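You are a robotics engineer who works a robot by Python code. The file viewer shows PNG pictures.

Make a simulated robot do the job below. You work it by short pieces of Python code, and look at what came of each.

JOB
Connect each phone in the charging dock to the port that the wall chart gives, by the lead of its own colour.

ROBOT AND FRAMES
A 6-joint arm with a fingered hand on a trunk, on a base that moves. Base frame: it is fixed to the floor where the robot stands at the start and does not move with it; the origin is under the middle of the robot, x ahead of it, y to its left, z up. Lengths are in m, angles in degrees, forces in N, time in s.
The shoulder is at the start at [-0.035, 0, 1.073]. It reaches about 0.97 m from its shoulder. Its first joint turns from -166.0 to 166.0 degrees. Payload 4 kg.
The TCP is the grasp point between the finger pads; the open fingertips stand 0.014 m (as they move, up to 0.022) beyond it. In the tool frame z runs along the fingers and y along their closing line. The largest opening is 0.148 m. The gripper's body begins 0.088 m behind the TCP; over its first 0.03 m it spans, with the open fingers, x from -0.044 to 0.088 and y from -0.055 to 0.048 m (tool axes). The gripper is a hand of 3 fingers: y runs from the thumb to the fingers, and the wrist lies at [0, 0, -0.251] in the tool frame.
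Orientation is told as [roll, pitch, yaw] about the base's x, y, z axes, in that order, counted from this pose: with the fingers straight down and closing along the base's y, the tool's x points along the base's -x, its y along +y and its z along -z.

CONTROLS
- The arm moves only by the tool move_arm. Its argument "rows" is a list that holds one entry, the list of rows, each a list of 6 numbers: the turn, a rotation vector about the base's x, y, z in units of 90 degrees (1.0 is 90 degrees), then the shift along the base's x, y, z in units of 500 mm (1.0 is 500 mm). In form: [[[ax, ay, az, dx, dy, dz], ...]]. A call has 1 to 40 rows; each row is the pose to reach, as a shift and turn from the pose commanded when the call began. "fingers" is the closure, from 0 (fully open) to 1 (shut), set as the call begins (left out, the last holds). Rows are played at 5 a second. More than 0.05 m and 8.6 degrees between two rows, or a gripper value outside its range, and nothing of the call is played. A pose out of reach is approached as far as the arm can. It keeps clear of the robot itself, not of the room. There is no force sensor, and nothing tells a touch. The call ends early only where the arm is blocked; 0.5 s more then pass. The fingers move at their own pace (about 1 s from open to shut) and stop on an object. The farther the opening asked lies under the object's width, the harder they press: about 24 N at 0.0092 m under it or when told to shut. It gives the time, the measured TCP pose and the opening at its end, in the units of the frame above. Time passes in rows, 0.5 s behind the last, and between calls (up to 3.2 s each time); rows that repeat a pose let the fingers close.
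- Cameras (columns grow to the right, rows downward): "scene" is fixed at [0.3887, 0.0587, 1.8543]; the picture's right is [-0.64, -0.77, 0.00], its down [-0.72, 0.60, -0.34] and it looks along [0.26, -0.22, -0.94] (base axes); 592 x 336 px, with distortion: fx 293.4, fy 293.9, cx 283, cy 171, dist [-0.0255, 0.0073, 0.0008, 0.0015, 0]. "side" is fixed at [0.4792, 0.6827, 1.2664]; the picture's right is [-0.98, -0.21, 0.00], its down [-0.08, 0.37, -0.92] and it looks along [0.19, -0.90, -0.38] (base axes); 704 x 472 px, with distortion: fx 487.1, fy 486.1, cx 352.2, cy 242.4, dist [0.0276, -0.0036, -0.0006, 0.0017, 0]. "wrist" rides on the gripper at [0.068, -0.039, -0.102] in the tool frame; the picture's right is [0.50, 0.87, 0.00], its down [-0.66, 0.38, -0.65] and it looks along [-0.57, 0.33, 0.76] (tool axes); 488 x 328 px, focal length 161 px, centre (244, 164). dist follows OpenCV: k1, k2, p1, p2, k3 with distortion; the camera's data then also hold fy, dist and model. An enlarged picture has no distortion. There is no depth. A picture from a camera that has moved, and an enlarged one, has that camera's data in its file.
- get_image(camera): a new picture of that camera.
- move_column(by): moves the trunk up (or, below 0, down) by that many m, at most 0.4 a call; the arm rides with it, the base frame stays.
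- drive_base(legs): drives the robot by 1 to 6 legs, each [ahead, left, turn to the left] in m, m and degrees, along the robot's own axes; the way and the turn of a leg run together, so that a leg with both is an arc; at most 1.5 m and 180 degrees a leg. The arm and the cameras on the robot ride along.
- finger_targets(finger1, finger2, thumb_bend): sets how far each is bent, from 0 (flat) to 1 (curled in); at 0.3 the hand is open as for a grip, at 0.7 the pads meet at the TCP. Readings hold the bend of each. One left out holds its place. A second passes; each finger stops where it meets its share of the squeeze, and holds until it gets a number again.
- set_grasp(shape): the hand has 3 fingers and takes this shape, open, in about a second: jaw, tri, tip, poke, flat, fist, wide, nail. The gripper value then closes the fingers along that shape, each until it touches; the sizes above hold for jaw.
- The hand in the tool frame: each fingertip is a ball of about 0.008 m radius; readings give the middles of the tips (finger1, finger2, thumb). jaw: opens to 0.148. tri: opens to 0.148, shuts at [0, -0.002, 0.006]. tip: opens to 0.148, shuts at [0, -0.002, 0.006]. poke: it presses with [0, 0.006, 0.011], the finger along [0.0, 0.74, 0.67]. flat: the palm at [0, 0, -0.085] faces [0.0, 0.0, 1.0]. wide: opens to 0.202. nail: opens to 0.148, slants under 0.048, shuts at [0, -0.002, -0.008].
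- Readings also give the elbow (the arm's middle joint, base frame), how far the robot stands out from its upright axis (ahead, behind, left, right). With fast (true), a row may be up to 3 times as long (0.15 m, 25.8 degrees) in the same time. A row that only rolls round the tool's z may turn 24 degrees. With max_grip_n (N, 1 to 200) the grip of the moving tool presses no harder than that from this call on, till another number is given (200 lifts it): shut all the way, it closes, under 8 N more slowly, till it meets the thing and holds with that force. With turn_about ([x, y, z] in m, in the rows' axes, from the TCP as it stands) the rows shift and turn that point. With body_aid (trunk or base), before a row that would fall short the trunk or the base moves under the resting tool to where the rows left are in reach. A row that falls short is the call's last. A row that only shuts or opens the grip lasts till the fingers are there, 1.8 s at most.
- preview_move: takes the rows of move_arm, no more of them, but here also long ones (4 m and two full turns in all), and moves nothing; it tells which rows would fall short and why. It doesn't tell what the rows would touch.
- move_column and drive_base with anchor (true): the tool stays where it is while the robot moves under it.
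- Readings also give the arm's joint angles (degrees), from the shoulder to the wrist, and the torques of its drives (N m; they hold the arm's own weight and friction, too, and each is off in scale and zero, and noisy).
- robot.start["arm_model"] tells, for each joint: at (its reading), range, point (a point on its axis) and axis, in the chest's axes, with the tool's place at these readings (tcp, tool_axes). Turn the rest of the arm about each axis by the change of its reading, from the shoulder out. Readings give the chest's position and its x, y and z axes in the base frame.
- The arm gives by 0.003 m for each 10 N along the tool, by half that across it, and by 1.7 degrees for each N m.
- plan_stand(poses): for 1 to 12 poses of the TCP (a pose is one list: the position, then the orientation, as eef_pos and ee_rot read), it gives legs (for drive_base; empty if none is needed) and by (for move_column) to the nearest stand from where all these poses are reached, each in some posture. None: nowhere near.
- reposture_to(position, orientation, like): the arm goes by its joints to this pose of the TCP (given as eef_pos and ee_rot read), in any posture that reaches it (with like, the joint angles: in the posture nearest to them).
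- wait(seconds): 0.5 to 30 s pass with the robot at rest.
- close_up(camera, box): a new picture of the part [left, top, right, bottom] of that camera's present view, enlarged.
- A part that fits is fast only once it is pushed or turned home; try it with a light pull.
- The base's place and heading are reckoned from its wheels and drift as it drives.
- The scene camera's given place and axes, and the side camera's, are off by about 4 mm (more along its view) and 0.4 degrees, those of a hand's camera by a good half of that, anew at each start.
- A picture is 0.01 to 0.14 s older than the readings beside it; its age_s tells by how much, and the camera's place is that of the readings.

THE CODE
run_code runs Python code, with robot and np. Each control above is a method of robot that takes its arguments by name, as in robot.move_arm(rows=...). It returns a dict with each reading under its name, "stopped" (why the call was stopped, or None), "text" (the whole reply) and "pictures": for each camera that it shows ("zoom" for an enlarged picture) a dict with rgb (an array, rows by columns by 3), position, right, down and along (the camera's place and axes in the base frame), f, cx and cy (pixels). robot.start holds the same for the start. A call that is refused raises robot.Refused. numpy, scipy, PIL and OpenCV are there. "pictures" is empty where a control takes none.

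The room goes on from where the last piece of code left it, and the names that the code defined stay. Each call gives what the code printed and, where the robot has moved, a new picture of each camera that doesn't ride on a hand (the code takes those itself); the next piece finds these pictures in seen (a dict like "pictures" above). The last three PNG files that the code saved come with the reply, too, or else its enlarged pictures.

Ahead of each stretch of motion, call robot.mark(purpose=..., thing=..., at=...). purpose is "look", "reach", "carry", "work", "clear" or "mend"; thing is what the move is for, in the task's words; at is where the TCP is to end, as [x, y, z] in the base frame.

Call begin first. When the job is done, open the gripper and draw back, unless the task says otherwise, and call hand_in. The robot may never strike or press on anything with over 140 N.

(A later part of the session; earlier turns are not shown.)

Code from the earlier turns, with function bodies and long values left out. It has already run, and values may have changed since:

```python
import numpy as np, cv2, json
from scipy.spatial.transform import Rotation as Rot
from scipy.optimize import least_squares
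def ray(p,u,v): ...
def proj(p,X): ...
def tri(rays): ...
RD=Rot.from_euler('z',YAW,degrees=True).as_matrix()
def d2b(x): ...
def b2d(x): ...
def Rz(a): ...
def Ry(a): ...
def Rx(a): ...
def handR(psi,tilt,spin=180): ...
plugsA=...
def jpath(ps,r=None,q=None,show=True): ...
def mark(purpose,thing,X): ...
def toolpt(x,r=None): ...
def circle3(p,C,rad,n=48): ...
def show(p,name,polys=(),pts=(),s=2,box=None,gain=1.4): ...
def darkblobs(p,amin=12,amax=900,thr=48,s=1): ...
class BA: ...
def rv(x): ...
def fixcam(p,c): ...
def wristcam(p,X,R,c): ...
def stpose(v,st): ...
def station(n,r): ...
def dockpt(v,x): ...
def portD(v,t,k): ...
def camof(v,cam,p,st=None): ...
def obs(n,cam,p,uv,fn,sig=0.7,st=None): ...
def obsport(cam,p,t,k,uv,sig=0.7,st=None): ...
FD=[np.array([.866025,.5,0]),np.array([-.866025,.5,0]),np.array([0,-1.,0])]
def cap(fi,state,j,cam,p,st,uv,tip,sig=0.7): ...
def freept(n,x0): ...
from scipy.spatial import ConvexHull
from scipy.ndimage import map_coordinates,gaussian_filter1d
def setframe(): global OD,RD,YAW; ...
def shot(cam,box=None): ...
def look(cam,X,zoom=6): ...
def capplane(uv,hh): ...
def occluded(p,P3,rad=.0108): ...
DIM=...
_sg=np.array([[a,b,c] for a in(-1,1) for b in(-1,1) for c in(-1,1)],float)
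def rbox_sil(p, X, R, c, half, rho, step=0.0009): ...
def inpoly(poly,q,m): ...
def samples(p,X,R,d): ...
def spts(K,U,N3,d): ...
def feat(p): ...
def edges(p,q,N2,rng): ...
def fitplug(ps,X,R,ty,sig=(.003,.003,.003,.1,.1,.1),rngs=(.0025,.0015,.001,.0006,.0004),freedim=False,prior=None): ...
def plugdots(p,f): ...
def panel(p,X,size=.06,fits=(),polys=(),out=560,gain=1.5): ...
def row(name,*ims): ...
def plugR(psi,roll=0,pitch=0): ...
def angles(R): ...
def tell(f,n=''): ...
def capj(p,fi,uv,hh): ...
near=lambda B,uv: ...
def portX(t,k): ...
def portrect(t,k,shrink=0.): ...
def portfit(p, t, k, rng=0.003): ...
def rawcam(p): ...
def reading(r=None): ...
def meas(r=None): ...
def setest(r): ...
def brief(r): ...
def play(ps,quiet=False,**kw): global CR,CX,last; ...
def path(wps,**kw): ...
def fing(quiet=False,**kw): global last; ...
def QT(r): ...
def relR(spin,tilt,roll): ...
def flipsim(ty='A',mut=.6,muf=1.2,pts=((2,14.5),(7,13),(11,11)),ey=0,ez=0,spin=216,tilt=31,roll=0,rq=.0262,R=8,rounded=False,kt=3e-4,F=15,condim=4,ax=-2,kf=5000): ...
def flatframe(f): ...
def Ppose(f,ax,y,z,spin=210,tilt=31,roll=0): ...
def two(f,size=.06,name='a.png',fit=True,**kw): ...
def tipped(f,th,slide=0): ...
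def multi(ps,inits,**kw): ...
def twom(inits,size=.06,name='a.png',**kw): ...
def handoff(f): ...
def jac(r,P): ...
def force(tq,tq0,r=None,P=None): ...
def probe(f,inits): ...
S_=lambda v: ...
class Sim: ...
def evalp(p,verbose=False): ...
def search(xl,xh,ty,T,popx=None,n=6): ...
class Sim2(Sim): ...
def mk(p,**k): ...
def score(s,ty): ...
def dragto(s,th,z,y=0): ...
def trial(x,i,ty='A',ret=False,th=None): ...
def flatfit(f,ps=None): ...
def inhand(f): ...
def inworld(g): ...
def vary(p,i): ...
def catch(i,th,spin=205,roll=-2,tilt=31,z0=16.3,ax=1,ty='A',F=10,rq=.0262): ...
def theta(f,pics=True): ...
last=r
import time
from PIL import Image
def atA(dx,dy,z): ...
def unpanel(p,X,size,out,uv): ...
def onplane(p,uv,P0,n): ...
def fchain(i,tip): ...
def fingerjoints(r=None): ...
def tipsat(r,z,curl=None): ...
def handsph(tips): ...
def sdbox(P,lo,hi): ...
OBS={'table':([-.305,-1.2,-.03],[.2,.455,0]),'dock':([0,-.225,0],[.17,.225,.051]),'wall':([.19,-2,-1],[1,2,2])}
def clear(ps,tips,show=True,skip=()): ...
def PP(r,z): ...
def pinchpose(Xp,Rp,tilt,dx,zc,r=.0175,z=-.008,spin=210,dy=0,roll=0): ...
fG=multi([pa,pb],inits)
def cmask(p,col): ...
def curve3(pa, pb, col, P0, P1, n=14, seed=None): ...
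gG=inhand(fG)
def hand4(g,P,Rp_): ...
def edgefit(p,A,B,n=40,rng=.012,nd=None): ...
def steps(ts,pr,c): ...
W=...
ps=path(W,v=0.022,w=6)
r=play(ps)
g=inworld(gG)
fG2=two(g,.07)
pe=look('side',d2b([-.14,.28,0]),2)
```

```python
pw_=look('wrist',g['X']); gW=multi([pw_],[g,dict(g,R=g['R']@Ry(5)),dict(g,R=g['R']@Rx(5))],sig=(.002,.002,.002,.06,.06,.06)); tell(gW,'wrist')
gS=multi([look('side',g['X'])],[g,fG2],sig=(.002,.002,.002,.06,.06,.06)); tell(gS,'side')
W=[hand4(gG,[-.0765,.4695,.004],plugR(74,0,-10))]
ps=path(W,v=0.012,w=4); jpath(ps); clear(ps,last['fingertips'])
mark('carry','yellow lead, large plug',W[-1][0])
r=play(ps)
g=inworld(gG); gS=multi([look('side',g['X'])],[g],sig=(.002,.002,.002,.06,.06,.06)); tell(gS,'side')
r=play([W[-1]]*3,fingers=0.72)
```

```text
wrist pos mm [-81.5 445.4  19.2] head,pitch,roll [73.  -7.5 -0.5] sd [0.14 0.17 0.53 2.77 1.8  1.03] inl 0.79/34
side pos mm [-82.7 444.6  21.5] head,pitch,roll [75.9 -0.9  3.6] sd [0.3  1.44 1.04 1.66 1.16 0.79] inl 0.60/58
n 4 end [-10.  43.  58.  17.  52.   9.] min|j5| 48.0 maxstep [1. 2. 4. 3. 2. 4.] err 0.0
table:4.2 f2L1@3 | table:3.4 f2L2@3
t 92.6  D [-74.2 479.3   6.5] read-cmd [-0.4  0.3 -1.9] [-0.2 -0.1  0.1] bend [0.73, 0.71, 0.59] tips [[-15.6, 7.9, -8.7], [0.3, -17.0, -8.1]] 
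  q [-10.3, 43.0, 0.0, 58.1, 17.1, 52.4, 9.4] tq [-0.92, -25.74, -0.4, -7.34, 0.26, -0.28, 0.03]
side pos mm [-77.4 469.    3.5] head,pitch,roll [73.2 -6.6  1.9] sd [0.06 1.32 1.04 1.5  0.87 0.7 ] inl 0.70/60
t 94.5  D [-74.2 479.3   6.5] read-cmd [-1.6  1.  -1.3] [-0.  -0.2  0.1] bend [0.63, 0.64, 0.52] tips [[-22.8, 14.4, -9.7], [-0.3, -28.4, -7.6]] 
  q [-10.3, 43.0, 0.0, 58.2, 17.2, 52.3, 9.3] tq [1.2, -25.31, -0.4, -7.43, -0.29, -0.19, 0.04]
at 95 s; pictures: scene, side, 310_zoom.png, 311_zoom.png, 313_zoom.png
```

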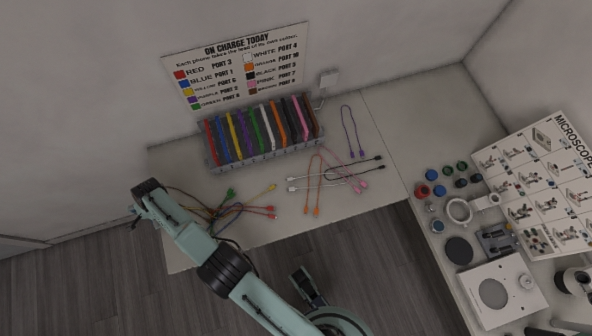

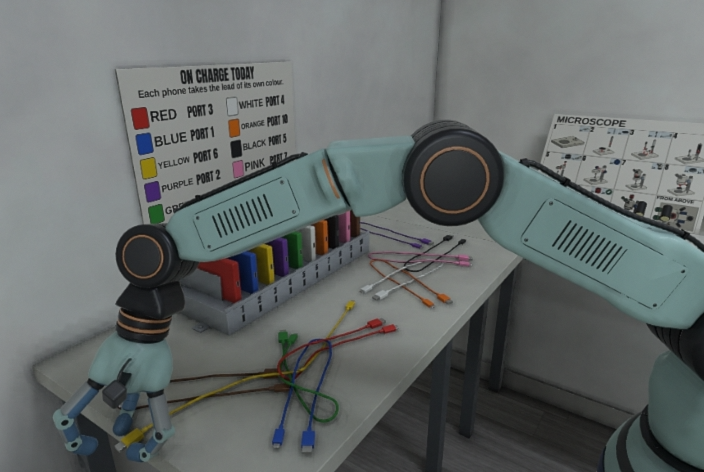

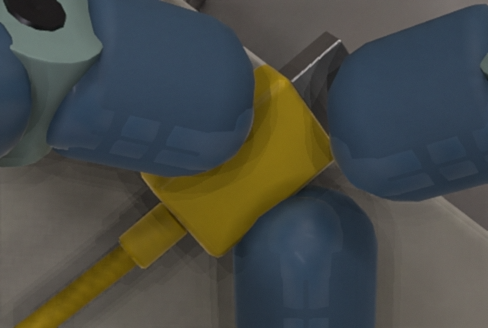

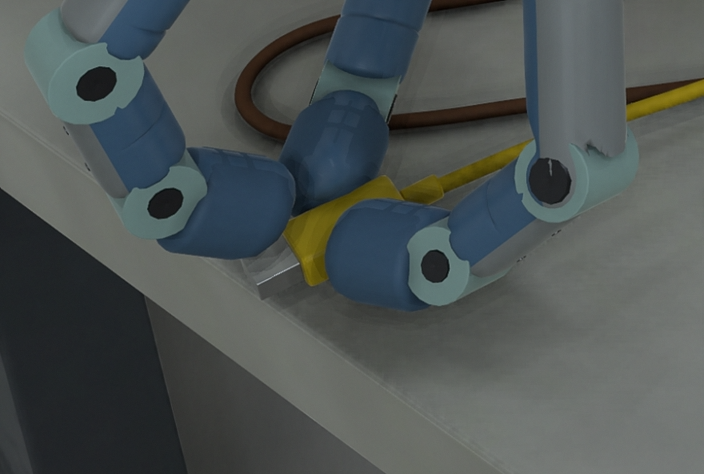

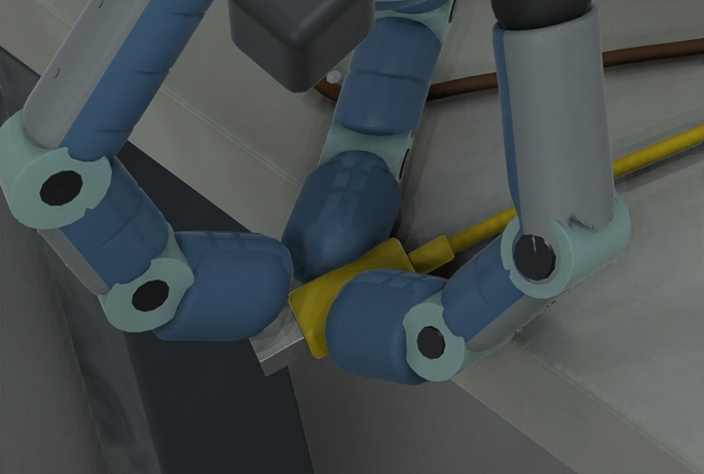

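```python
X=g['X'];pa=look('wrist',X,4);pb=look('side',X)
row('a.png',panel(pa,X,.09,out=700),panel(pb,X,.09,out=700))
```

```text
at 95 s; pictures: a.png
```

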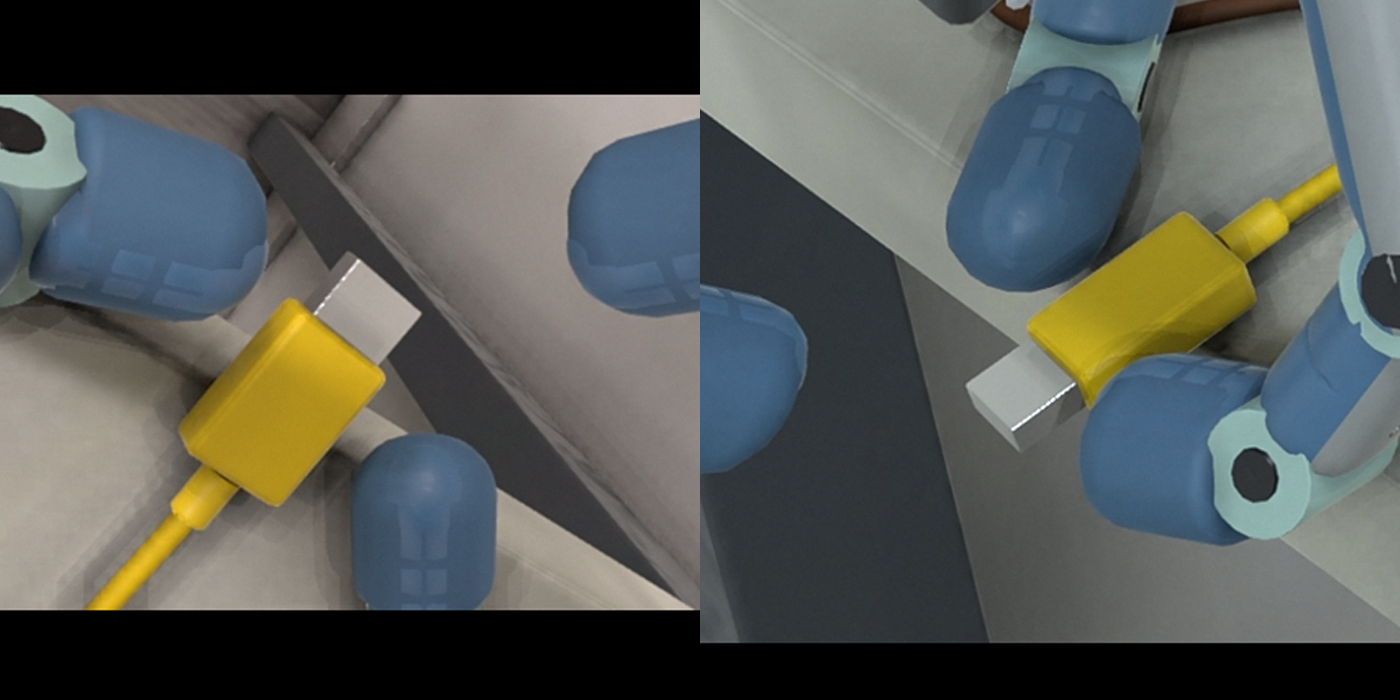

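```python
def tripts(pairs): 
    return tri([ray(p,*uv) for p,uv in pairs])
t1=tripts([(pa,unpanel(pa,X,.09,700,(357,260))),(pb,unpanel(pb,X,.09,700,(1013-700,432)))]); print(t1)
inits=[dict(X=d2b([x,y,.005]),R=plugR(h,ro,0),ty='A') for x in (-.080,-.082) for y in (.452,.455) for h in (78,) for ro in (0,-15)]
fE=multi([pa,pb],inits,sig=(.004,.004,.004,.3,.2,.2)); tell(fE)
row('a.png',panel(pa,fE['X'],.07,[fE],out=700),panel(pb,fE['X'],.07,[fE],out=700))
pe=look('side',d2b([-.14,.30,0]),2)
Image.fromarray(np.clip(pe['rgb']*1.4,0,255).astype(np.uint8)).resize((1056,708),Image.LANCZOS).save('s2.png')
```

```text
(array([0.855 , 0.2872, 0.8013]), [0.0001353664602362361, 0.00013536646023630246])
 pos mm [-79.3 449.7   2.9] head,pitch,roll [ 90.5   9.2 -11.7] sd [0.14 0.11 0.26 1.78 0.59 0.46] inl 0.30/168
at 95 s; pictures: a.png, s2.png
```

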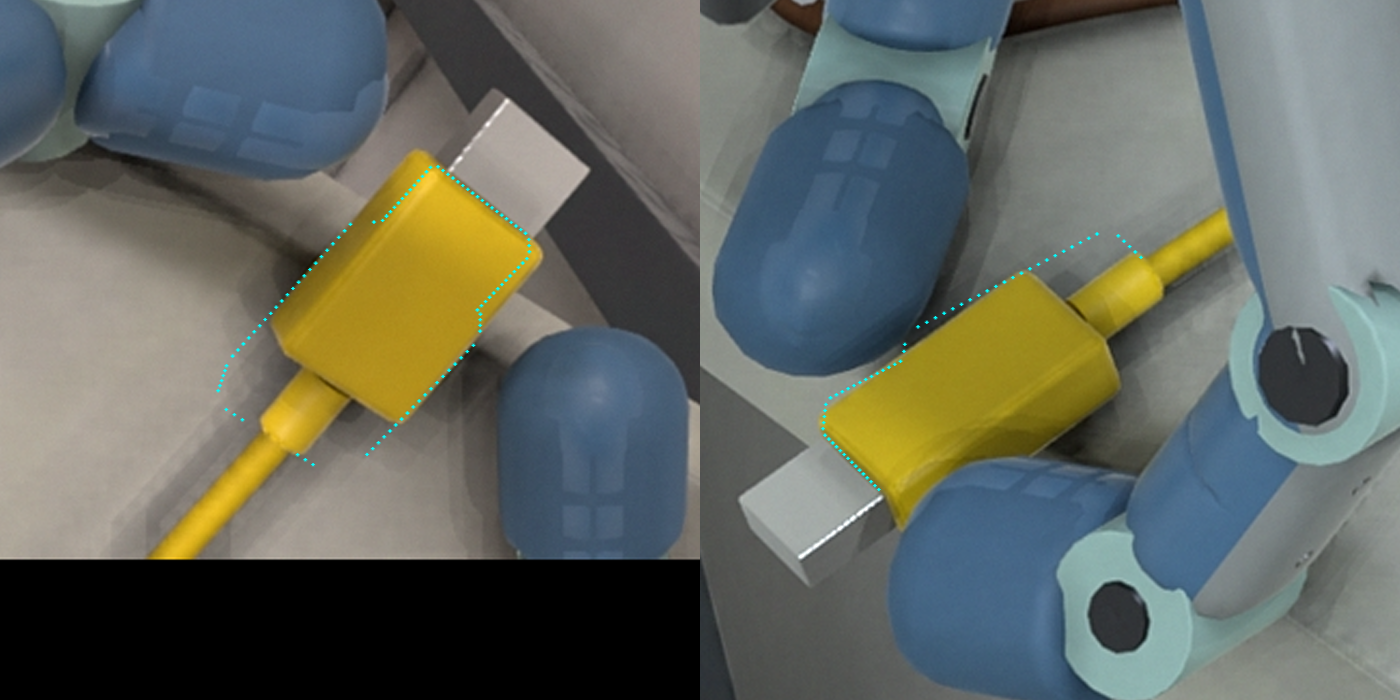

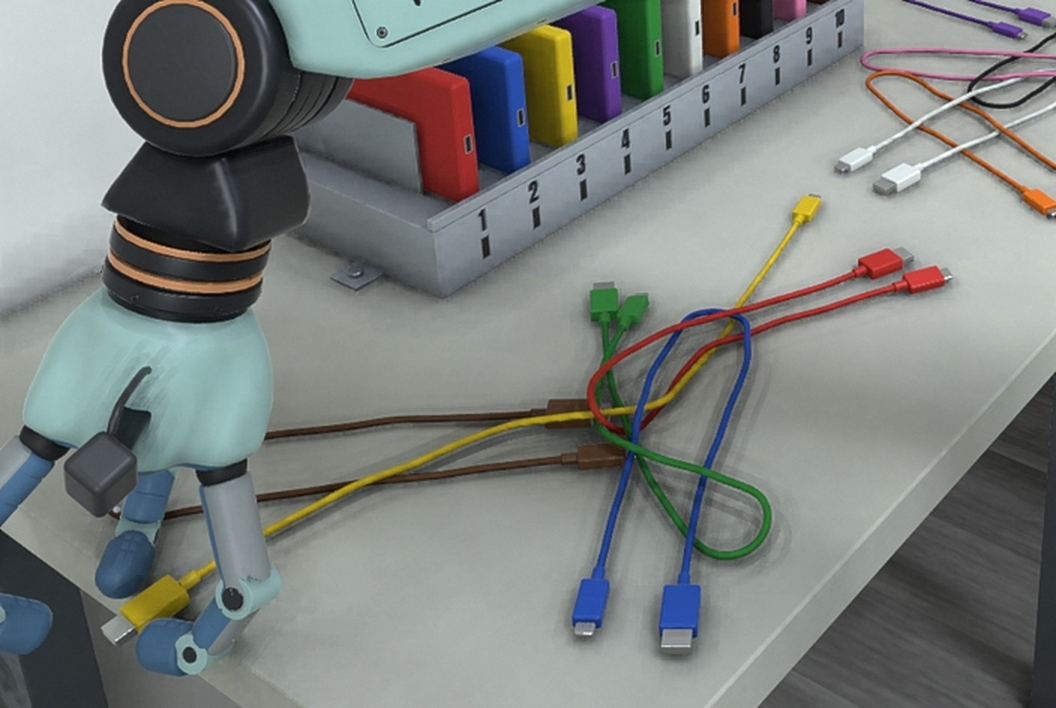

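```python
print(DIM)
hsv=lambda p:(lambda h:(h[...,0]*2,h[...,1]/255,h[...,2]))(cv2.cvtColor(p['rgb'],cv2.COLOR_RGB2HSV).astype(float))
pw=shot('wrist')
for c,P in list(plugsA.items()):
    try:
        p=look('side',d2b([P[0],P[1],.008]),6); q=proj(p,d2b([P[0],P[1],.008]))[0].round().astype(int); h,s,v=hsv(p); print(c,P,h[q[1],q[0]],s[q[1],q[0]].round(2),v[q[1],q[0]])
    except Exception as e: print(c,P,e)
```

```text
{'A': array([0.023 , 0.0158, 0.0079, 0.009 , 0.012 , 0.0043, 0.0012, 0.0002]), 'C': array([0.023 , 0.012 , 0.0065, 0.0064, 0.0082, 0.0023, 0.0012, 0.0008])}
green (-0.086, 0.156, -32) 156.0 0.04 126.0
yellow (-0.078, 0.046, -43) 150.0 0.03 134.0
brown (-0.145, 0.248, -140) 90.0 0.05 44.0
blue (-0.261, 0.312, 94) 156.0 0.05 91.0
red (-0.222, -0.005, -108) 144.0 0.04 147.0
white (-0.143, -0.042, 84) 194.0 0.05 170.0
orange (-0.25, -0.1, 154) 24.0 0.81 169.0
pink (-0.207, -0.306, -157) 326.0 0.38 172.0
black (-0.125, -0.401, -92) 210.0 0.08 50.0
purple (-0.088, -0.349, 175) 264.0 0.52 120.0
at 95 s; pictures: 327_zoom.png, 328_zoom.png, 329_zoom.png
```

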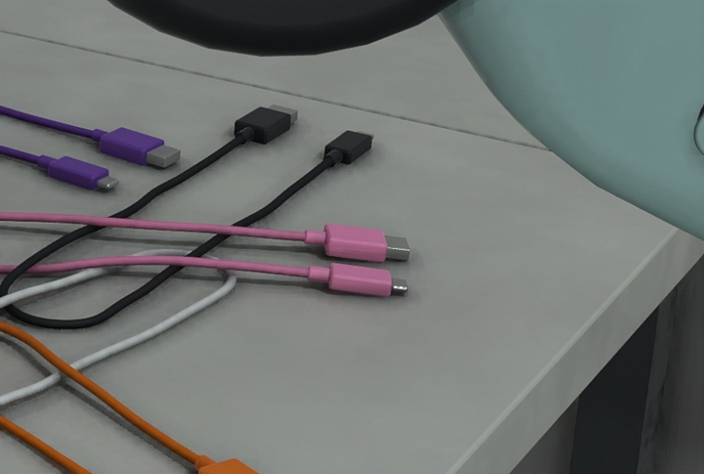

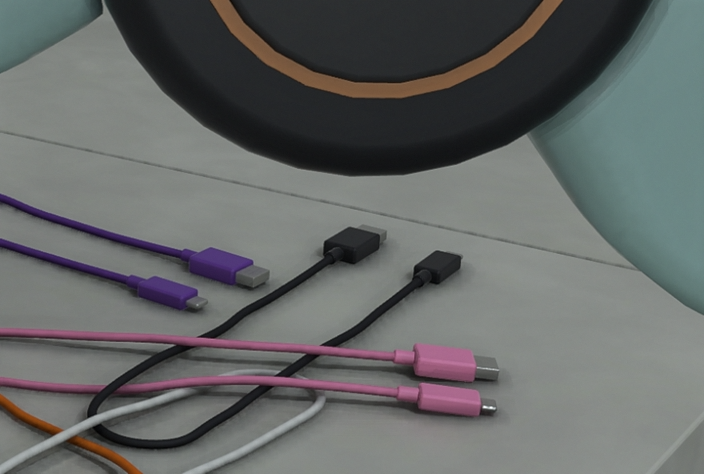

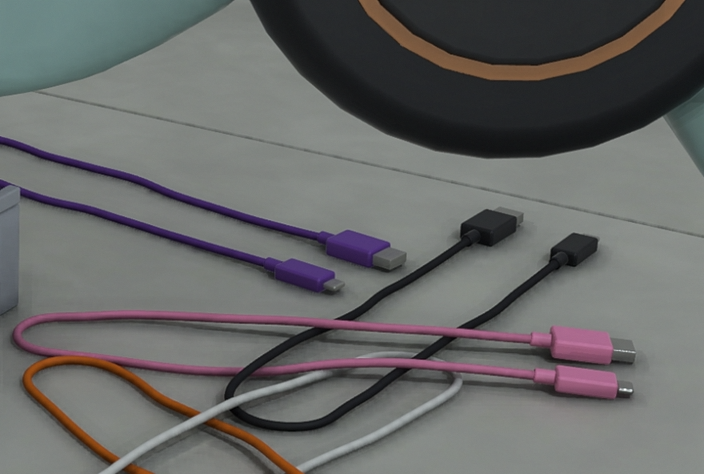

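```python
def cmask(p,col):
    h,s,v=hsv(p)
    return {'yellow':lambda:(h>38)&(h<62)&(s>.55),'green':lambda:(h>95)&(h<148)&(s>.4),'red':lambda:((h<9)|(h>349))&(s>.55),
     'blue':lambda:(h>214)&(h<240)&(s>.62),'orange':lambda:(h>14)&(h<36)&(s>.7)&(v>60),'brown':lambda:(h>8)&(h<36)&(s>.33)&(s<.72)&(v<130),
     'pink':lambda:(h>308)&(h<348)&(s>.22),'purple':lambda:(h>250)&(h<292)&(s>.35),'black':lambda:(v<58)&(s<.3),'white':lambda:(s<.12)&(v>WTH.get(p['cam'],160))}[col]()
WTH={'side':158,'wrist':158,'scene':165}
def plugshape(ty):
    L,W,T=DIM[ty][:3];rb=.0005
    body=np.vstack([_sg*np.array([L/2-a,W/2-b,T/2-c]) for a,b,c in [(0,rb,rb),(rb,0,rb),(rb,rb,0)]])
    an=np.linspace(0,2*np.pi,8,endpoint=False);rel=np.array([[x,.00265*np.cos(a),.00265*np.sin(a)] for x in (-L/2,-L/2-.0078) for a in an])
    return body,rel
def rough(ps,X,R,ty,col,sig=(.006,.006,.004,15,12,15),it=14,n=160,flat=False,seed=0):
    rng=np.random.default_rng(seed);body,rel=plugshape(ty);A=[]
    for p in ps:
        d=np.linalg.norm(p['position']-X);s=2200*d/p['f']*((X-p['position'])@p['along']/d);c=proj(p,X)[0];S=180
        M=np.array([[s,0,S/2-s*c[0]],[0,s,S/2-s*c[1]]]);m=cmask(p,col)
        w=np.where(m,1.,-1.).astype(np.float32)
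        C,RAD,N=handsph(p['r']['fingertips']);Cw=toolpt(C,p['r']);oc=np.zeros(m.shape,np.uint8)
        for P,ra in zip(Cw,RAD):
            z=(P-p['position'])@p['along']
            if ra>0 and z>.03 and np.linalg.norm(P-p['position'])<d+.002:
                q=proj(p,P)[0]
                if np.abs(q).max()<5000: cv2.circle(oc,(int(q[0]),int(q[1])),int((ra+.0015)*p['f']/z),1,-1)
        w[(oc>0)&~m]=0
        A.append((p,M,cv2.warpAffine(cv2.GaussianBlur(w,(0,0),max(.5,.5/s)),M,(S,S),flags=cv2.INTER_LINEAR,borderValue=0)))
    F=RD@Rz(angles(R)[0])
    def pose(z): return X+F@z[:3],F@Rz(z[3])@Ry(-z[4])@F.T@R@Rx(z[5])
    def sc(z):
        Xn,Rn=pose(z);t=0
        for p,M,w in A:
            im=np.zeros(w.shape,np.uint8)
            for P in (body,rel):
                q=proj(p,Xn+P@Rn.T)@M[:,:2].T+M[:,2];cv2.fillConvexPoly(im,cv2.convexHull(np.round(q*16).astype(np.int32)),1,cv2.LINE_8,4)
            t+=w[im>0].sum()
        return t-6*((z/sg0)**2).sum()
    sg0=np.array(sig,float);mu=np.zeros(6);Cv=np.diag(sg0**2)
    for k in range(it):
        Z=rng.multivariate_normal(mu,Cv,n*(3 if k==0 else 1));v=np.array([sc(z) for z in Z]);E=Z[np.argsort(-v)[:n//6]]
        Cv=.75*((E-mu).T@(E-mu))/len(E)+.25*Cv*.6;mu=E.mean(0)
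    Xn,Rn=pose(mu);return dict(X=Xn,R=Rn,ty=ty,d=DIM[ty],sd=np.zeros(6),inl=0.,n=int(sc(mu)))
def find(ps,g,col,sig=(.006,.006,.004,15,12,15),fine=(.0015,.0015,.0015,.08,.08,.08),say=True):
    c=rough(ps,g['X'],g['R'],g['ty'],col,sig)
    f=fitplug(ps,c['X'],c['R'],c['ty'],sig=fine,rngs=(.0015,.001,.0006,.0004))
    if say: tell(c,'rough');tell(f,'fine ')
    return f
t0=time.time()
fE=find([pa,pb],dict(X=d2b([-.079,.457,.003]),R=plugR(80,0,-5),ty='A'),'yellow'); print(time.time()-t0)
row('a.png',panel(pa,fE['X'],.07,[fE],out=500),panel(pb,fE['X'],.07,[fE],out=500))
```

```text
rough pos mm [-77.5 457.1  -0. ] head,pitch,roll [ 80.1 -15.7 -18.4] sd [0. 0. 0. 0. 0. 0.] inl 0.00/3784
fine  pos mm [-78.2 457.9   1.6] head,pitch,roll [84.2 -7.2 -9.8] sd [0.05 0.08 0.19 2.27 0.79 0.44] inl 0.56/179
1.6640000343322754
at 95 s; pictures: a.png
```

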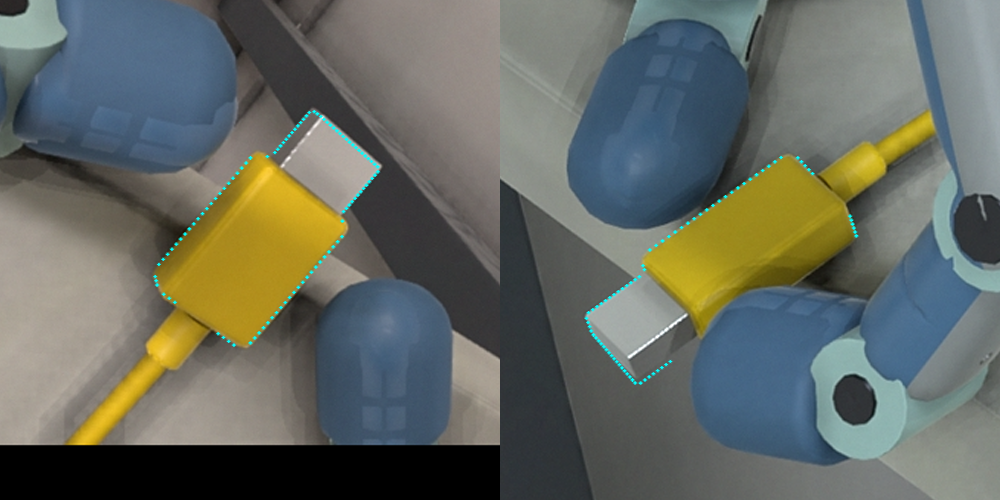

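```python
fw=fitplug([pa],fE['X'],fE['R'],'A',sig=(.002,.002,.002,.15,.15,.15));tell(fw,'wrist only')
fs=fitplug([pb],fE['X'],fE['R'],'A',sig=(.002,.002,.002,.15,.15,.15));tell(fs,'side only')
pwz=shot('wrist',[0,130,244,294]); pc=look('side',d2b([-.10,.38,0]),3); psc=look('scene',d2b([-.12,.36,0]),5)
row('a.png',cv2.resize(np.clip(pwz['rgb']*1.4,0,255).astype(np.uint8),(744,500)),cv2.resize(np.clip(pc['rgb']*1.4,0,255).astype(np.uint8),(744,500)))
cy=curve3(pc,pwz,'yellow',d2b([-.083,.432,.006]),d2b([-.122,.31,.008]),14)
```

```text
wrist only pos mm [-78.8 458.6   3. ] head,pitch,roll [ 84.9  -6.7 -10.3] sd [0.06 0.13 0.37 3.04 1.66 0.54] inl 0.72/103
side only pos mm [-78.  457.9   1.9] head,pitch,roll [85.2 -6.3 -2. ] sd [0.25 0.94 0.95 2.1  0.68 0.62] inl 0.85/74
[-80.1 431.1   3.8] 1.2 1.4
[-78.6 420.3  -1.1] -10.1 1.5
[-89.  413.2  16.1] -4.3 1.6
[-84.6 401.5   6. ] 1.5 1.6
[-87.6 392.1   7.4] 1.5 1.3
[-90.6 382.7   7.5] 1.4 -9.3
[-93.6 373.3   8.4] 1.3 -22.4
[-108.3  367.7   18.8] 1.7 -36.1
[-111.5  358.4   19. ] 1.7 -23.0
[-115.   349.1   19.1] 1.4 -10.5
[-111.6  337.7   19. ] -3.3 1.7
[-110.   326.9   11.9] -0.2 1.3
[-111.6  317.     9.8] 0.8 1.9
[-115.3  307.9   10. ] 0.9 2.5
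at 95 s; pictures: a.png
```

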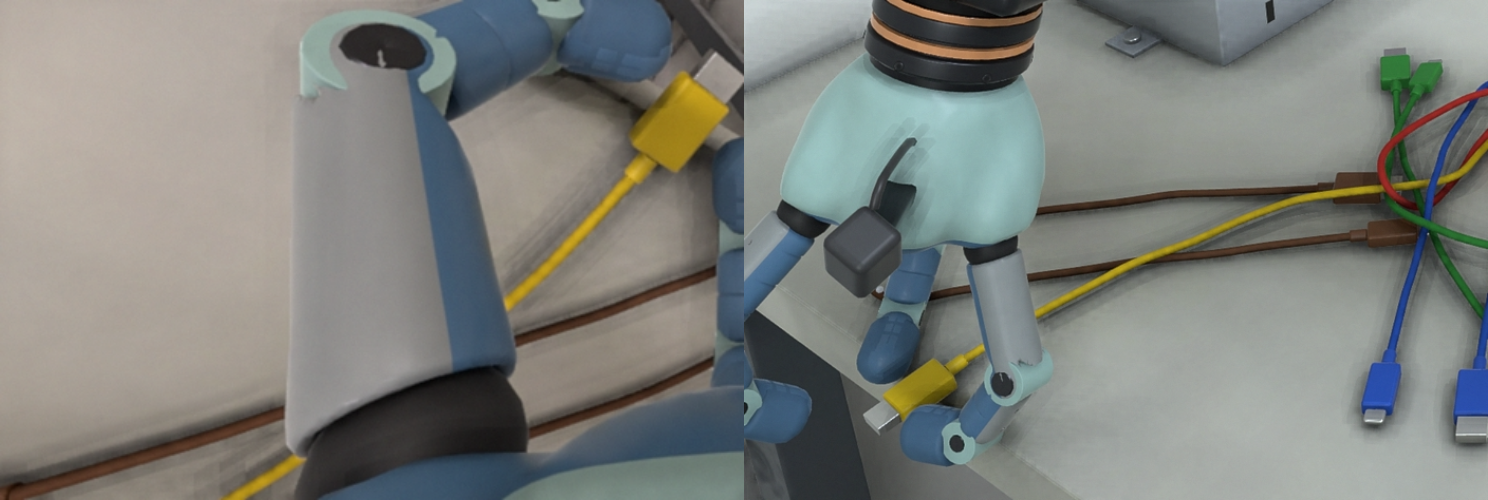

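```python
Rq=plugR(84,0,-6); Xq=fw['X']; zq=b2d(Xq)[2]
p0=pinchpose(Xq,Rq,35,-.003,zq+.0075,r=.0225); p1=pinchpose(Xq,Rq,35,-.003,zq+.005,r=.0225)
clear([p0],tipsat(.0225,-.008)); clear([p1],tipsat(.017,-.008))
mark('mend','yellow lead, large plug',p1[0])
X0,R0c=meas()
r=play(path([(p0[0]+[0,0,.003],p0[1]),p0],v=.008,w=4),fingers=0.8)
r=play([p1]*4,fingers=0.92,max_grip_n=8)
print(r['fingertips'])
g=find([look('wrist',Xq)],dict(X=Xq,R=Rq,ty='A'),'yellow',sig=(.002,.002,.002,6,5,6)); gG2=inhand(g)
row('a.png',panel(look('wrist',Xq),Xq,.07,[g],out=500),panel(look('side',Xq),Xq,.07,[g],out=500))
```

```text
table:4.0 f3L1@0 | table:2.5 f2L2@0
table:2.3 f3L1@0 | table:1.3 f2L2@0
t 96.2  D [-77.7 469.3   8.9] read-cmd [ 0.1 -0.9 -0. ] [ 0.1  0.1 -0.3] bend [0.67, 0.67, 0.55] tips [[-20.8, 12.4, -7.6], [0.6, -23.6, -7.1]] 
  q [-7.0, 40.5, 0.0, 64.7, 29.5, 49.2, -11.9] tq [-0.58, -24.51, -0.58, -6.97, 0.43, -0.1, 0.05]
t 97.5  D [-77.7 469.3   6.4] read-cmd [-0.1 -1.5 -0. ] [ 0.1  0.1 -0.3] bend [0.75, 0.72, 0.58] tips [[-11.5, 11.1, -9.2], [0.1, -16.4, -9.0]] 
  q [-7.0, 40.6, 0.0, 64.8, 29.5, 49.1, -11.9] tq [-0.44, -25.12, -0.76, -7.27, 0.4, -0.14, 0.04]
[[0.0081, 0.0046, -0.0118], [-0.0115, 0.0111, -0.0092], [0.0001, -0.0164, -0.009]]
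rough pos mm [-77.1 460.5   2.3] head,pitch,roll [90.1 -6.2  1.5] sd [0. 0. 0. 0. 0. 0.] inl 0.00/1482
fine  pos mm [-76.5 460.9   3.2] head,pitch,roll [92.  -6.6 -1.3] sd [0.09 0.27 0.73 3.61 1.94 0.7 ] inl 0.66/41
at 97 s; pictures: scene, side, a.png
```

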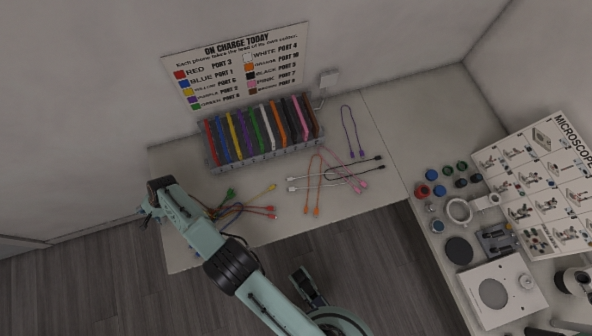

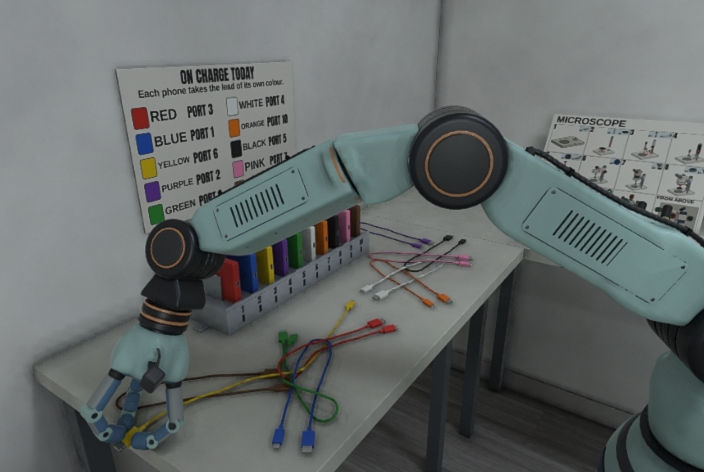

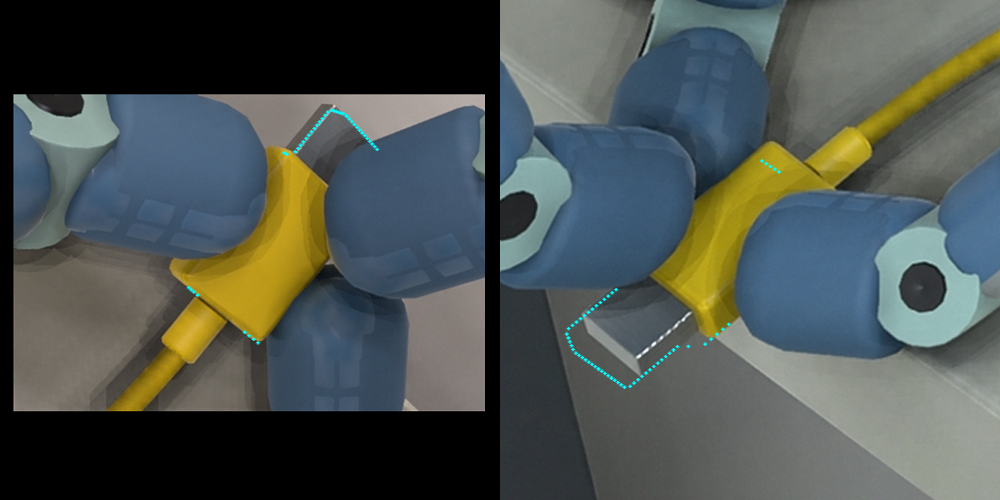

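```python
X0,R0c=meas()
W=[(X0+[0,0,.006],R0c),hand4(gG,[-.072,.502,.008],plugR(79,0,-8)),hand4(gG,[-.077,.478,.004],plugR(79,0,-12))]
ps=path(W,v=0.012,w=4,blend=.15); jpath(ps); clear(ps,last['fingertips'])
mark('carry','yellow lead, large plug',W[-1][0])
r=play(ps)
g=find([look('wrist',inworld(gG)['X'])],inworld(gG),'yellow',sig=(.002,.002,.002,6,5,6)); gG2=inhand(g)
gs=find([look('side',g['X'])],g,'yellow',sig=(.001,.001,.001,4,4,4))
row('a.png',panel(look('wrist',g['X']),g['X'],.07,[g],out=500),panel(look('side',g['X']),g['X'],.07,[gs],out=500))
```

```text
n 9 end [-11.  46.  52.  16.  58.   7.] min|j5| 49.0 maxstep [1. 2. 4. 3. 2. 5.] err 0.0
table:5.8 f3L1@0 | table:5.2 f3L2@0
t 99.6  D [-75.5 488.1   6.1] read-cmd [ 0.8  1.  -1. ] [ 0.3 -0.2 -0.1] bend [0.75, 0.71, 0.58] tips [[-13.5, 8.5, -8.5], [0.2, -17.8, -8.3]] 
  q [-10.9, 46.5, 0.0, 50.8, 15.6, 58.6, 7.2] tq [-1.08, -25.73, -0.28, -7.34, 0.23, -0.15, 0.0]
rough pos mm [-76.3 478.2   2.6] head,pitch,roll [ 81.2 -12.6  -2.7] sd [0. 0. 0. 0. 0. 0.] inl 0.00/1328
fine  pos mm [-74.3 478.2   2.8] head,pitch,roll [ 82.2 -15.4  -2.6] sd [0.11 0.23 0.42 3.48 2.22 0.62] inl 0.63/41
rough pos mm [-74.2 477.6   2.9] head,pitch,roll [ 81.4 -12.8   3.3] sd [0. 0. 0. 0. 0. 0.] inl 0.00/817
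fine  pos mm [-74.4 478.    2.7] head,pitch,roll [ 81.2 -13.9  -0.3] sd [0.06 1.   1.   1.57 1.41 0.63] inl 0.69/51
at 100 s; pictures: scene, side, a.png
```

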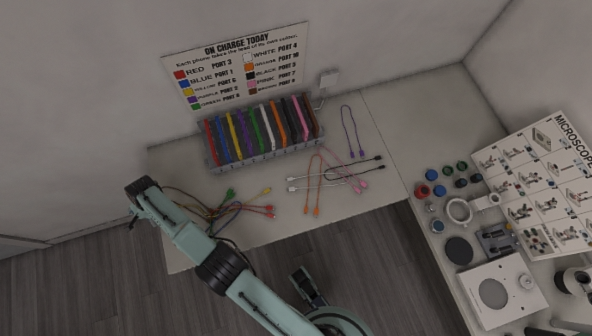

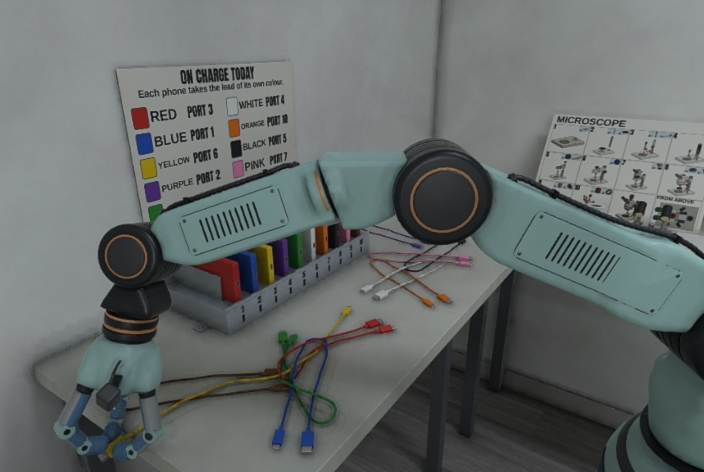

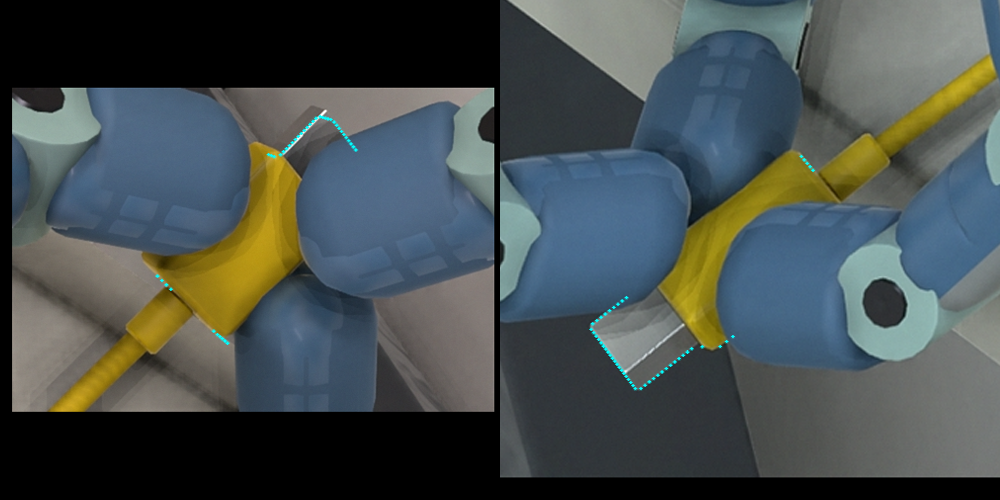

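```python
X0,R0c=meas()
p=(X0+RD@np.array([-.001,-.005,-.0035]),R0c); clear([p],last['fingertips'])
r=play([p]); r=play([p]*3,fingers=0.7)
```

```text
table:1.8 f2L1@0 | table:2.2 f2L2@0
t 100.4  D [-76.5 483.1   2.6] read-cmd [ 1.  -0.5 -0.4] [ 0.1 -0.1 -0. ] bend [0.75, 0.71, 0.58] tips [[-13.5, 8.5, -8.5], [0.2, -17.8, -8.3]] 
  q [-10.6, 45.7, 0.0, 52.8, 15.9, 57.5, 6.4] tq [-0.74, -24.91, -0.53, -7.09, 0.1, 0.01, 0.12]
t 102.1  D [-76.5 483.1   2.6] read-cmd [ 2.5 -0.2  1.1] [-0.  -0.4 -0. ] bend [0.62, 0.6, 0.51] tips [[-29.2, 17.5, -8.9], [-0.1, -30.0, -7.3]] 
  q [-10.7, 45.6, 0.0, 52.8, 15.6, 57.5, 6.6] tq [-0.12, -22.09, -0.27, -5.48, -0.06, 0.24, 0.14]
at 102 s; pictures: scene, side
```

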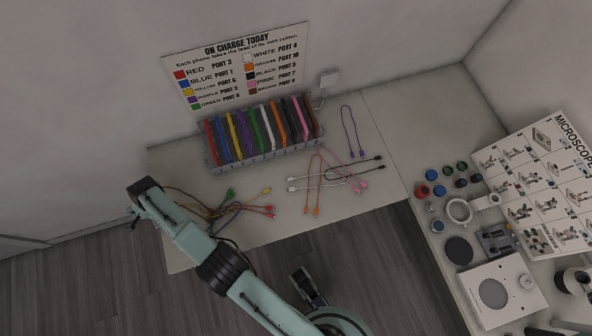

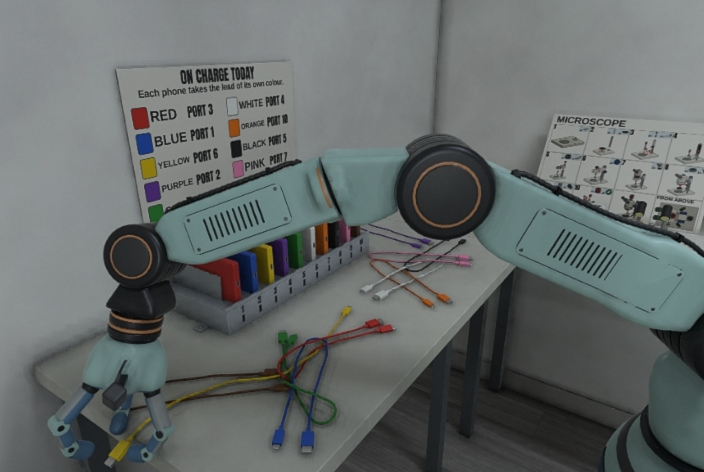

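```python
X=d2b([-.075,.472,-.004]);pa=look('wrist',X,4);pb=look('side',X)
fE=find([pa,pb],dict(X=X,R=plugR(82,0,-22),ty='A'),'yellow')
fw=fitplug([pa],fE['X'],fE['R'],'A',sig=(.002,.002,.002,.15,.15,.15));tell(fw,'wrist only')
fs=fitplug([pb],fE['X'],fE['R'],'A',sig=(.002,.002,.002,.15,.15,.15));tell(fs,'side only')
row('a.png',panel(pa,X,.09,[fw],out=600),panel(pb,X,.09,[fs],out=600))
```

```text
rough pos mm [-80.1 475.5  -1.2] head,pitch,roll [ 92.9 -25.1  17.9] sd [0. 0. 0. 0. 0. 0.] inl 0.00/3614
fine  pos mm [-80.  475.7  -2. ] head,pitch,roll [ 95.4 -21.6  18.6] sd [0.05 0.2  0.19 0.53 0.56 0.56] inl 0.40/189
wrist only pos mm [-79.5 474.9  -2.7] head,pitch,roll [ 98.7 -16.1  17.8] sd [0.2  0.67 0.76 1.51 0.98 0.88] inl 0.71/105
side only pos mm [-79.5 475.9  -1.7] head,pitch,roll [ 96.  -20.3   7.9] sd [0.21 1.5  1.27 0.75 0.64 0.64] inl 0.75/88
at 102 s; pictures: a.png
```

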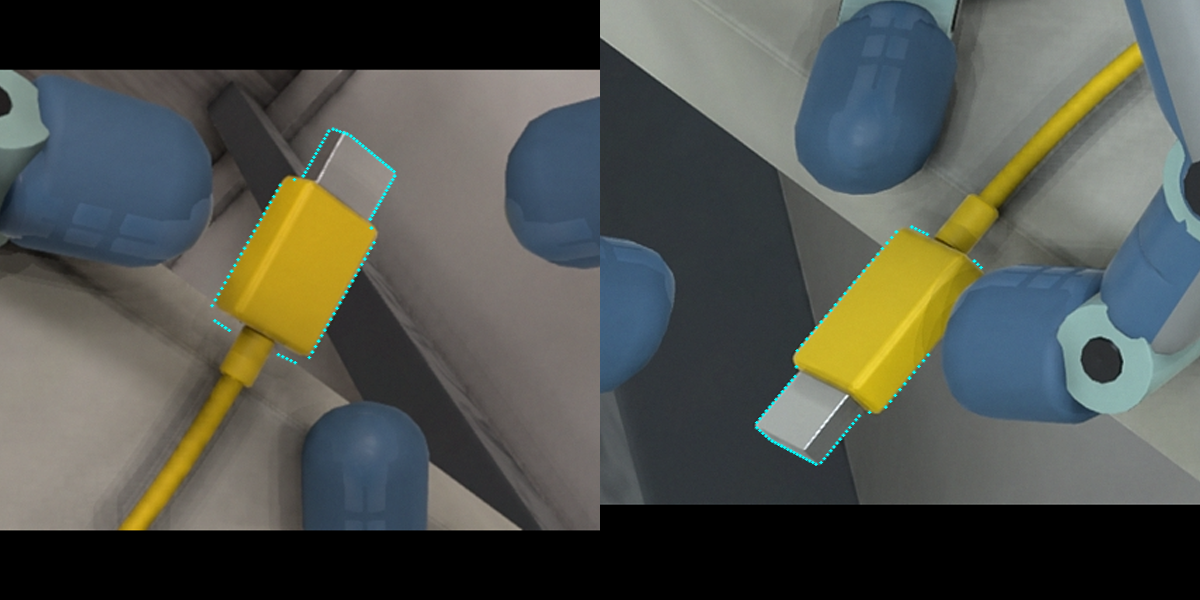

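```python
def collar_samples(p,X,R,d):
    o=R.T@(p['position']-X);L=d[0];out=[]
    v=np.array([0,o[1],o[2]]);v/=np.linalg.norm(v);n=np.cross([1,0,0],v)
    body,_=plugshape('A' if d[1]>.014 else 'C');bh=proj(p,X+body@R.T);bh=bh[ConvexHull(bh).vertices];px=p['f']/np.linalg.norm(o)
    P=[];N=[]
    for s in (-1,1):
        for x in np.arange(-L/2-.0012,-L/2-.0070,-.0008):
            a=np.array([x,0,0])+s*n*.00265;q=proj(p,X+np.array([a,a+s*n*.001,a+[.001,0,0]])@R.T);t=q[2]-q[0];n2=np.array([t[1],-t[0]]);n2/=np.linalg.norm(n2);n2*=np.sign(n2@(q[1]-q[0]))
            P.append(a);N.append(n2)
    P=np.array(P);N=np.array(N);ok=~inpoly(bh,proj(p,X+P@R.T),px*.0006)&~occluded(p,X+P@R.T)
    return P[ok],N[ok]
def fit2(ps,f,sig=(.002,.002,.002,.15,.15,.15),off=.001,rngs=(.0015,.001,.0007,.0005,.0004)):
    X,R,ty=f['X'].copy(),f['R'].copy(),f['ty'];d=DIM[ty];X0,R0_=X.copy(),R.copy();sig=np.array(sig);O=np.zeros((len(ps),3));m=len(ps)-1
    for rg in rngs:
        D=[]
        for i,p in enumerate(ps):
            Xi=X+O[i];K,U,N3,N2=samples(p,Xi,R,d);P=spts(K,U,N3,d) if len(K) else np.zeros((0,3));Pc,Nc=collar_samples(p,Xi,R,d)
            P=np.vstack([P,Pc]);N2=np.vstack([N2.reshape(-1,2),Nc])
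            if len(P)==0: continue
            q=proj(p,Xi+P@R.T);px=p['f']/np.linalg.norm(p['position']-X);t,w=edges(p,q,N2,max(2.,rg*px));D.append((i,p,P,N2,q+N2*t[:,None],w,max(.7,rg*px/5)))
        def res(z,pri=True):
            Xn=X+R@z[:3]*1e-3;Rn=R@rv(z[3:6]*.02);On=O+np.vstack([np.zeros(3),z[6:].reshape(-1,3)*1e-3])
            e=np.concatenate([((proj(p,Xn+On[i]+P@Rn.T)-tg)*N2).sum(1)*w/s for i,p,P,N2,tg,w,s in D])
            if not pri: return e
            return np.r_[np.sign(e)*np.sqrt(np.log1p(e*e))*.7,R0_.T@(Xn-X0)/sig[:3],Rot.from_matrix(R0_.T@Rn).as_rotvec()/sig[3:],On[1:].ravel()/off]
        s=least_squares(res,np.zeros(6+3*m),max_nfev=25);e=res(s.x,False)
        X=X+R@s.x[:3]*1e-3;R=R@rv(s.x[3:6]*.02);O=O+np.vstack([np.zeros(3),s.x[6:].reshape(-1,3)*1e-3])
    sd=np.sqrt(np.diag(np.linalg.inv(s.jac.T@s.jac)))[:6]*[1,1,1,1.146,1.146,1.146];W_=np.concatenate([x[5] for x in D])
    return dict(X=X,R=R,d=d,ty=ty,sd=sd,inl=float(((np.abs(e)<1.5)&(W_>.3)).mean()),n=len(e),O=O)
def best2(ps,f,n=8,spread=(.0008,8),seed=0,**kw):
    rng=np.random.default_rng(seed);fs=[]
    for k in range(n):
        g=f if k==0 else dict(f,X=f['X']+rng.normal(0,spread[0],3),R=f['R']@rv(np.radians(rng.normal(0,spread[1],3)*[1,.6,.6])))
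        try: fs.append(fit2(ps,g,**kw))
        except Exception as e: pass
    fs.sort(key=lambda h:-h['inl']);b=fs[0]
    for k in range(2):
        h=fit2(ps,b,**kw)
        if h['inl']>=b['inl']: b=h
    return b
def find(ps,g,col,sig=(.006,.006,.004,15,12,15),say=True,n=8,**kw):
    c=rough(ps,g['X'],g['R'],g['ty'],col,sig);f=best2(ps,c,n=n,**kw)
    if say: tell(f,'fit');print('   offsets',(f['O'][1:]@RD*1e3).round(1).tolist(),'rough',(b2d(c['X'])*1e3).round(1),angles(c['R']).round(0))
    return f
def view(ps,f,size=.07,out=500,name='a.png',polys=()):
    row(name,*[panel(p,f['X'],size,[dict(f,X=f['X']+(f['O'][i] if 'O' in f and i<len(f['O']) else 0))],polys=polys,out=out) for i,p in enumerate(ps)])
t0=time.time();fE=find([pa,pb],fE,'yellow',sig=(.002,.002,.002,8,8,12));print(time.time()-t0);view([pa,pb],fE,.06,600)
```

```text
fit pos mm [-78.  475.   -6.3] head,pitch,roll [ 96.8 -19.5   7.9] sd [0.17 0.37 0.57 0.61 0.48 0.4 ] inl 0.67/223
   offsets [[1.6, -0.4, 1.6]] rough [-80.1 475.4  -1.1] [ 95. -23.  19.]
4.1039464473724365
at 102 s; pictures: a.png
```

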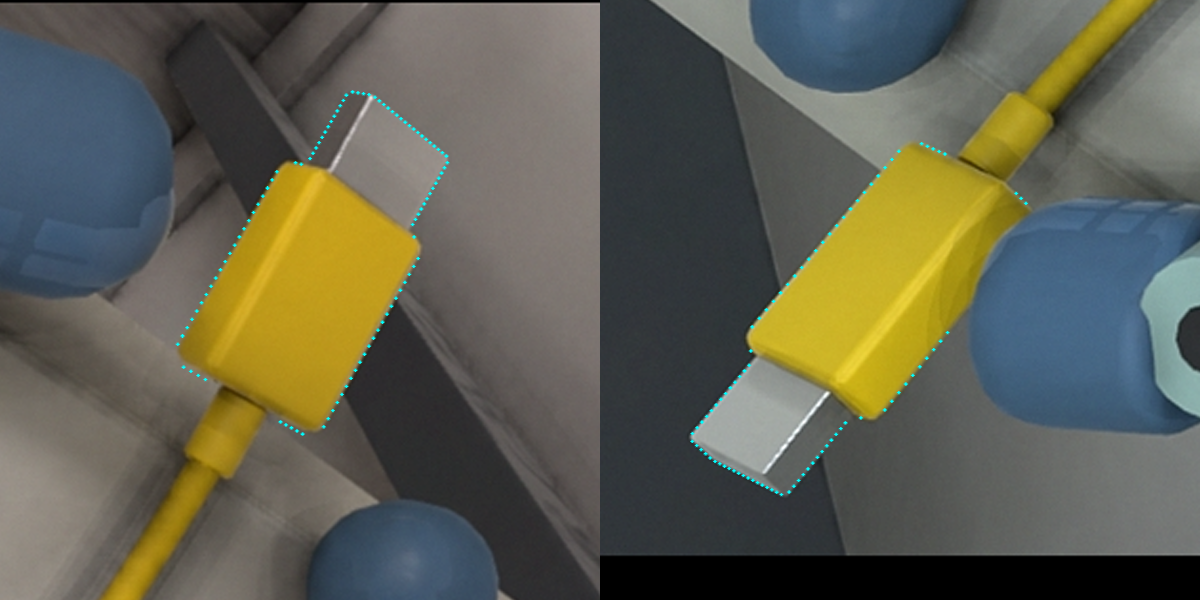

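```python
CT=lambda i:FD[i]*(-0.015)+np.array([0,0,-0.045])
def tipsP2(rt,r1,zt=.006): return [FD[0]*r1+[0,0,.006],CT(1),FD[2]*rt+[0,0,zt]]
def pinchframe(tips,a=2,b=0):
    # tool-frame: y from the right finger (b) to the left finger (a), z towards the wrist, origin between the balls
    y=tips[a]-tips[b];y=y/np.linalg.norm(y);z=np.array([0,0,-1.]);z=z-y*(y@z);z/=np.linalg.norm(z);return (tips[a]+tips[b])/2,np.c_[np.cross(y,z),y,z]
def sidegrasp(P,head,pitch,roll,t,tips):
    o,Fp=pinchframe(tips);R=plugR(head,0,pitch)@Rx(-roll)@Ry(-t)@Fp.T;return d2b(P)-R@o,R
tf=tipsP2(.0135,.0125)
print(np.abs(sidegrasp([0,0,0],0,0,0,35,tipsP2(.013,.013))[1]-handR(0,35,150)).max())
for pitch in (-10,-18):
  for t in (25,30,35):
    for roll in (50,60,70):
        P=[-.078,.4745,-.0045 if pitch==-18 else -.002]
        p=sidegrasp(P,96,pitch,roll,t,tf);print(pitch,t,roll,end='  ');clear([p],tipsP2(.016,.028))
p=sidegrasp(P,96,-18,60,32,tf);jpath([p])
```

```text
1.4804105097354636e-07
-10 25 50  table:-4.4 f3L0@0 | table:6.8 f3L2@0
-10 25 60  table:-11.7 f3L0@0 | table:6.2 f3L2@0
-10 25 70  table:-18.0 f3L0@0 | table:3.6 f2L2@0
-10 30 50  table:-7.4 f3L0@0 | table:5.4 f3L2@0
-10 30 60  table:-11.4 f3L0@0 | table:4.8 f3L2@0
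-10 30 70  table:-18.6 f3L0@0 | table:3.4 f2L2@0
-10 35 50  table:-8.2 f3L1@0 | table:4.0 f3L2@0
-10 35 60  table:-14.8 f3L0@0 | table:3.4 f3L2@0
-10 35 70  table:-22.5 f3L0@0 | table:2.9 f3L2@0
-18 25 50  table:-4.2 f3L0@0 | table:5.3 f3L2@0
-18 25 60  table:-11.5 f3L0@0 | table:4.0 f3L2@0
-18 25 70  table:-17.8 f3L0@0 | table:2.9 f3L2@0
-18 30 50  table:-7.6 f3L0@0 | table:3.9 f3L2@0
-18 30 60  table:-11.5 f3L0@0 | table:2.6 f3L2@0
-18 30 70  table:-19.7 f3L0@0 | table:1.5 f3L2@0
-18 35 50  table:-8.4 f3L0@0 | table:2.6 f3L2@0
-18 35 60  table:-15.3 f3L0@0 | table:1.3 f3L2@0
-18 35 70  table:-21.4 f3L0@0 | table:0.2 f3L2@0
n 1 end [-16.  31. 102.  17. -22.  12.] min|j5| 22.0 maxstep 0 err 0.0
at 102 s; pictures: none, as the robot has not moved
```

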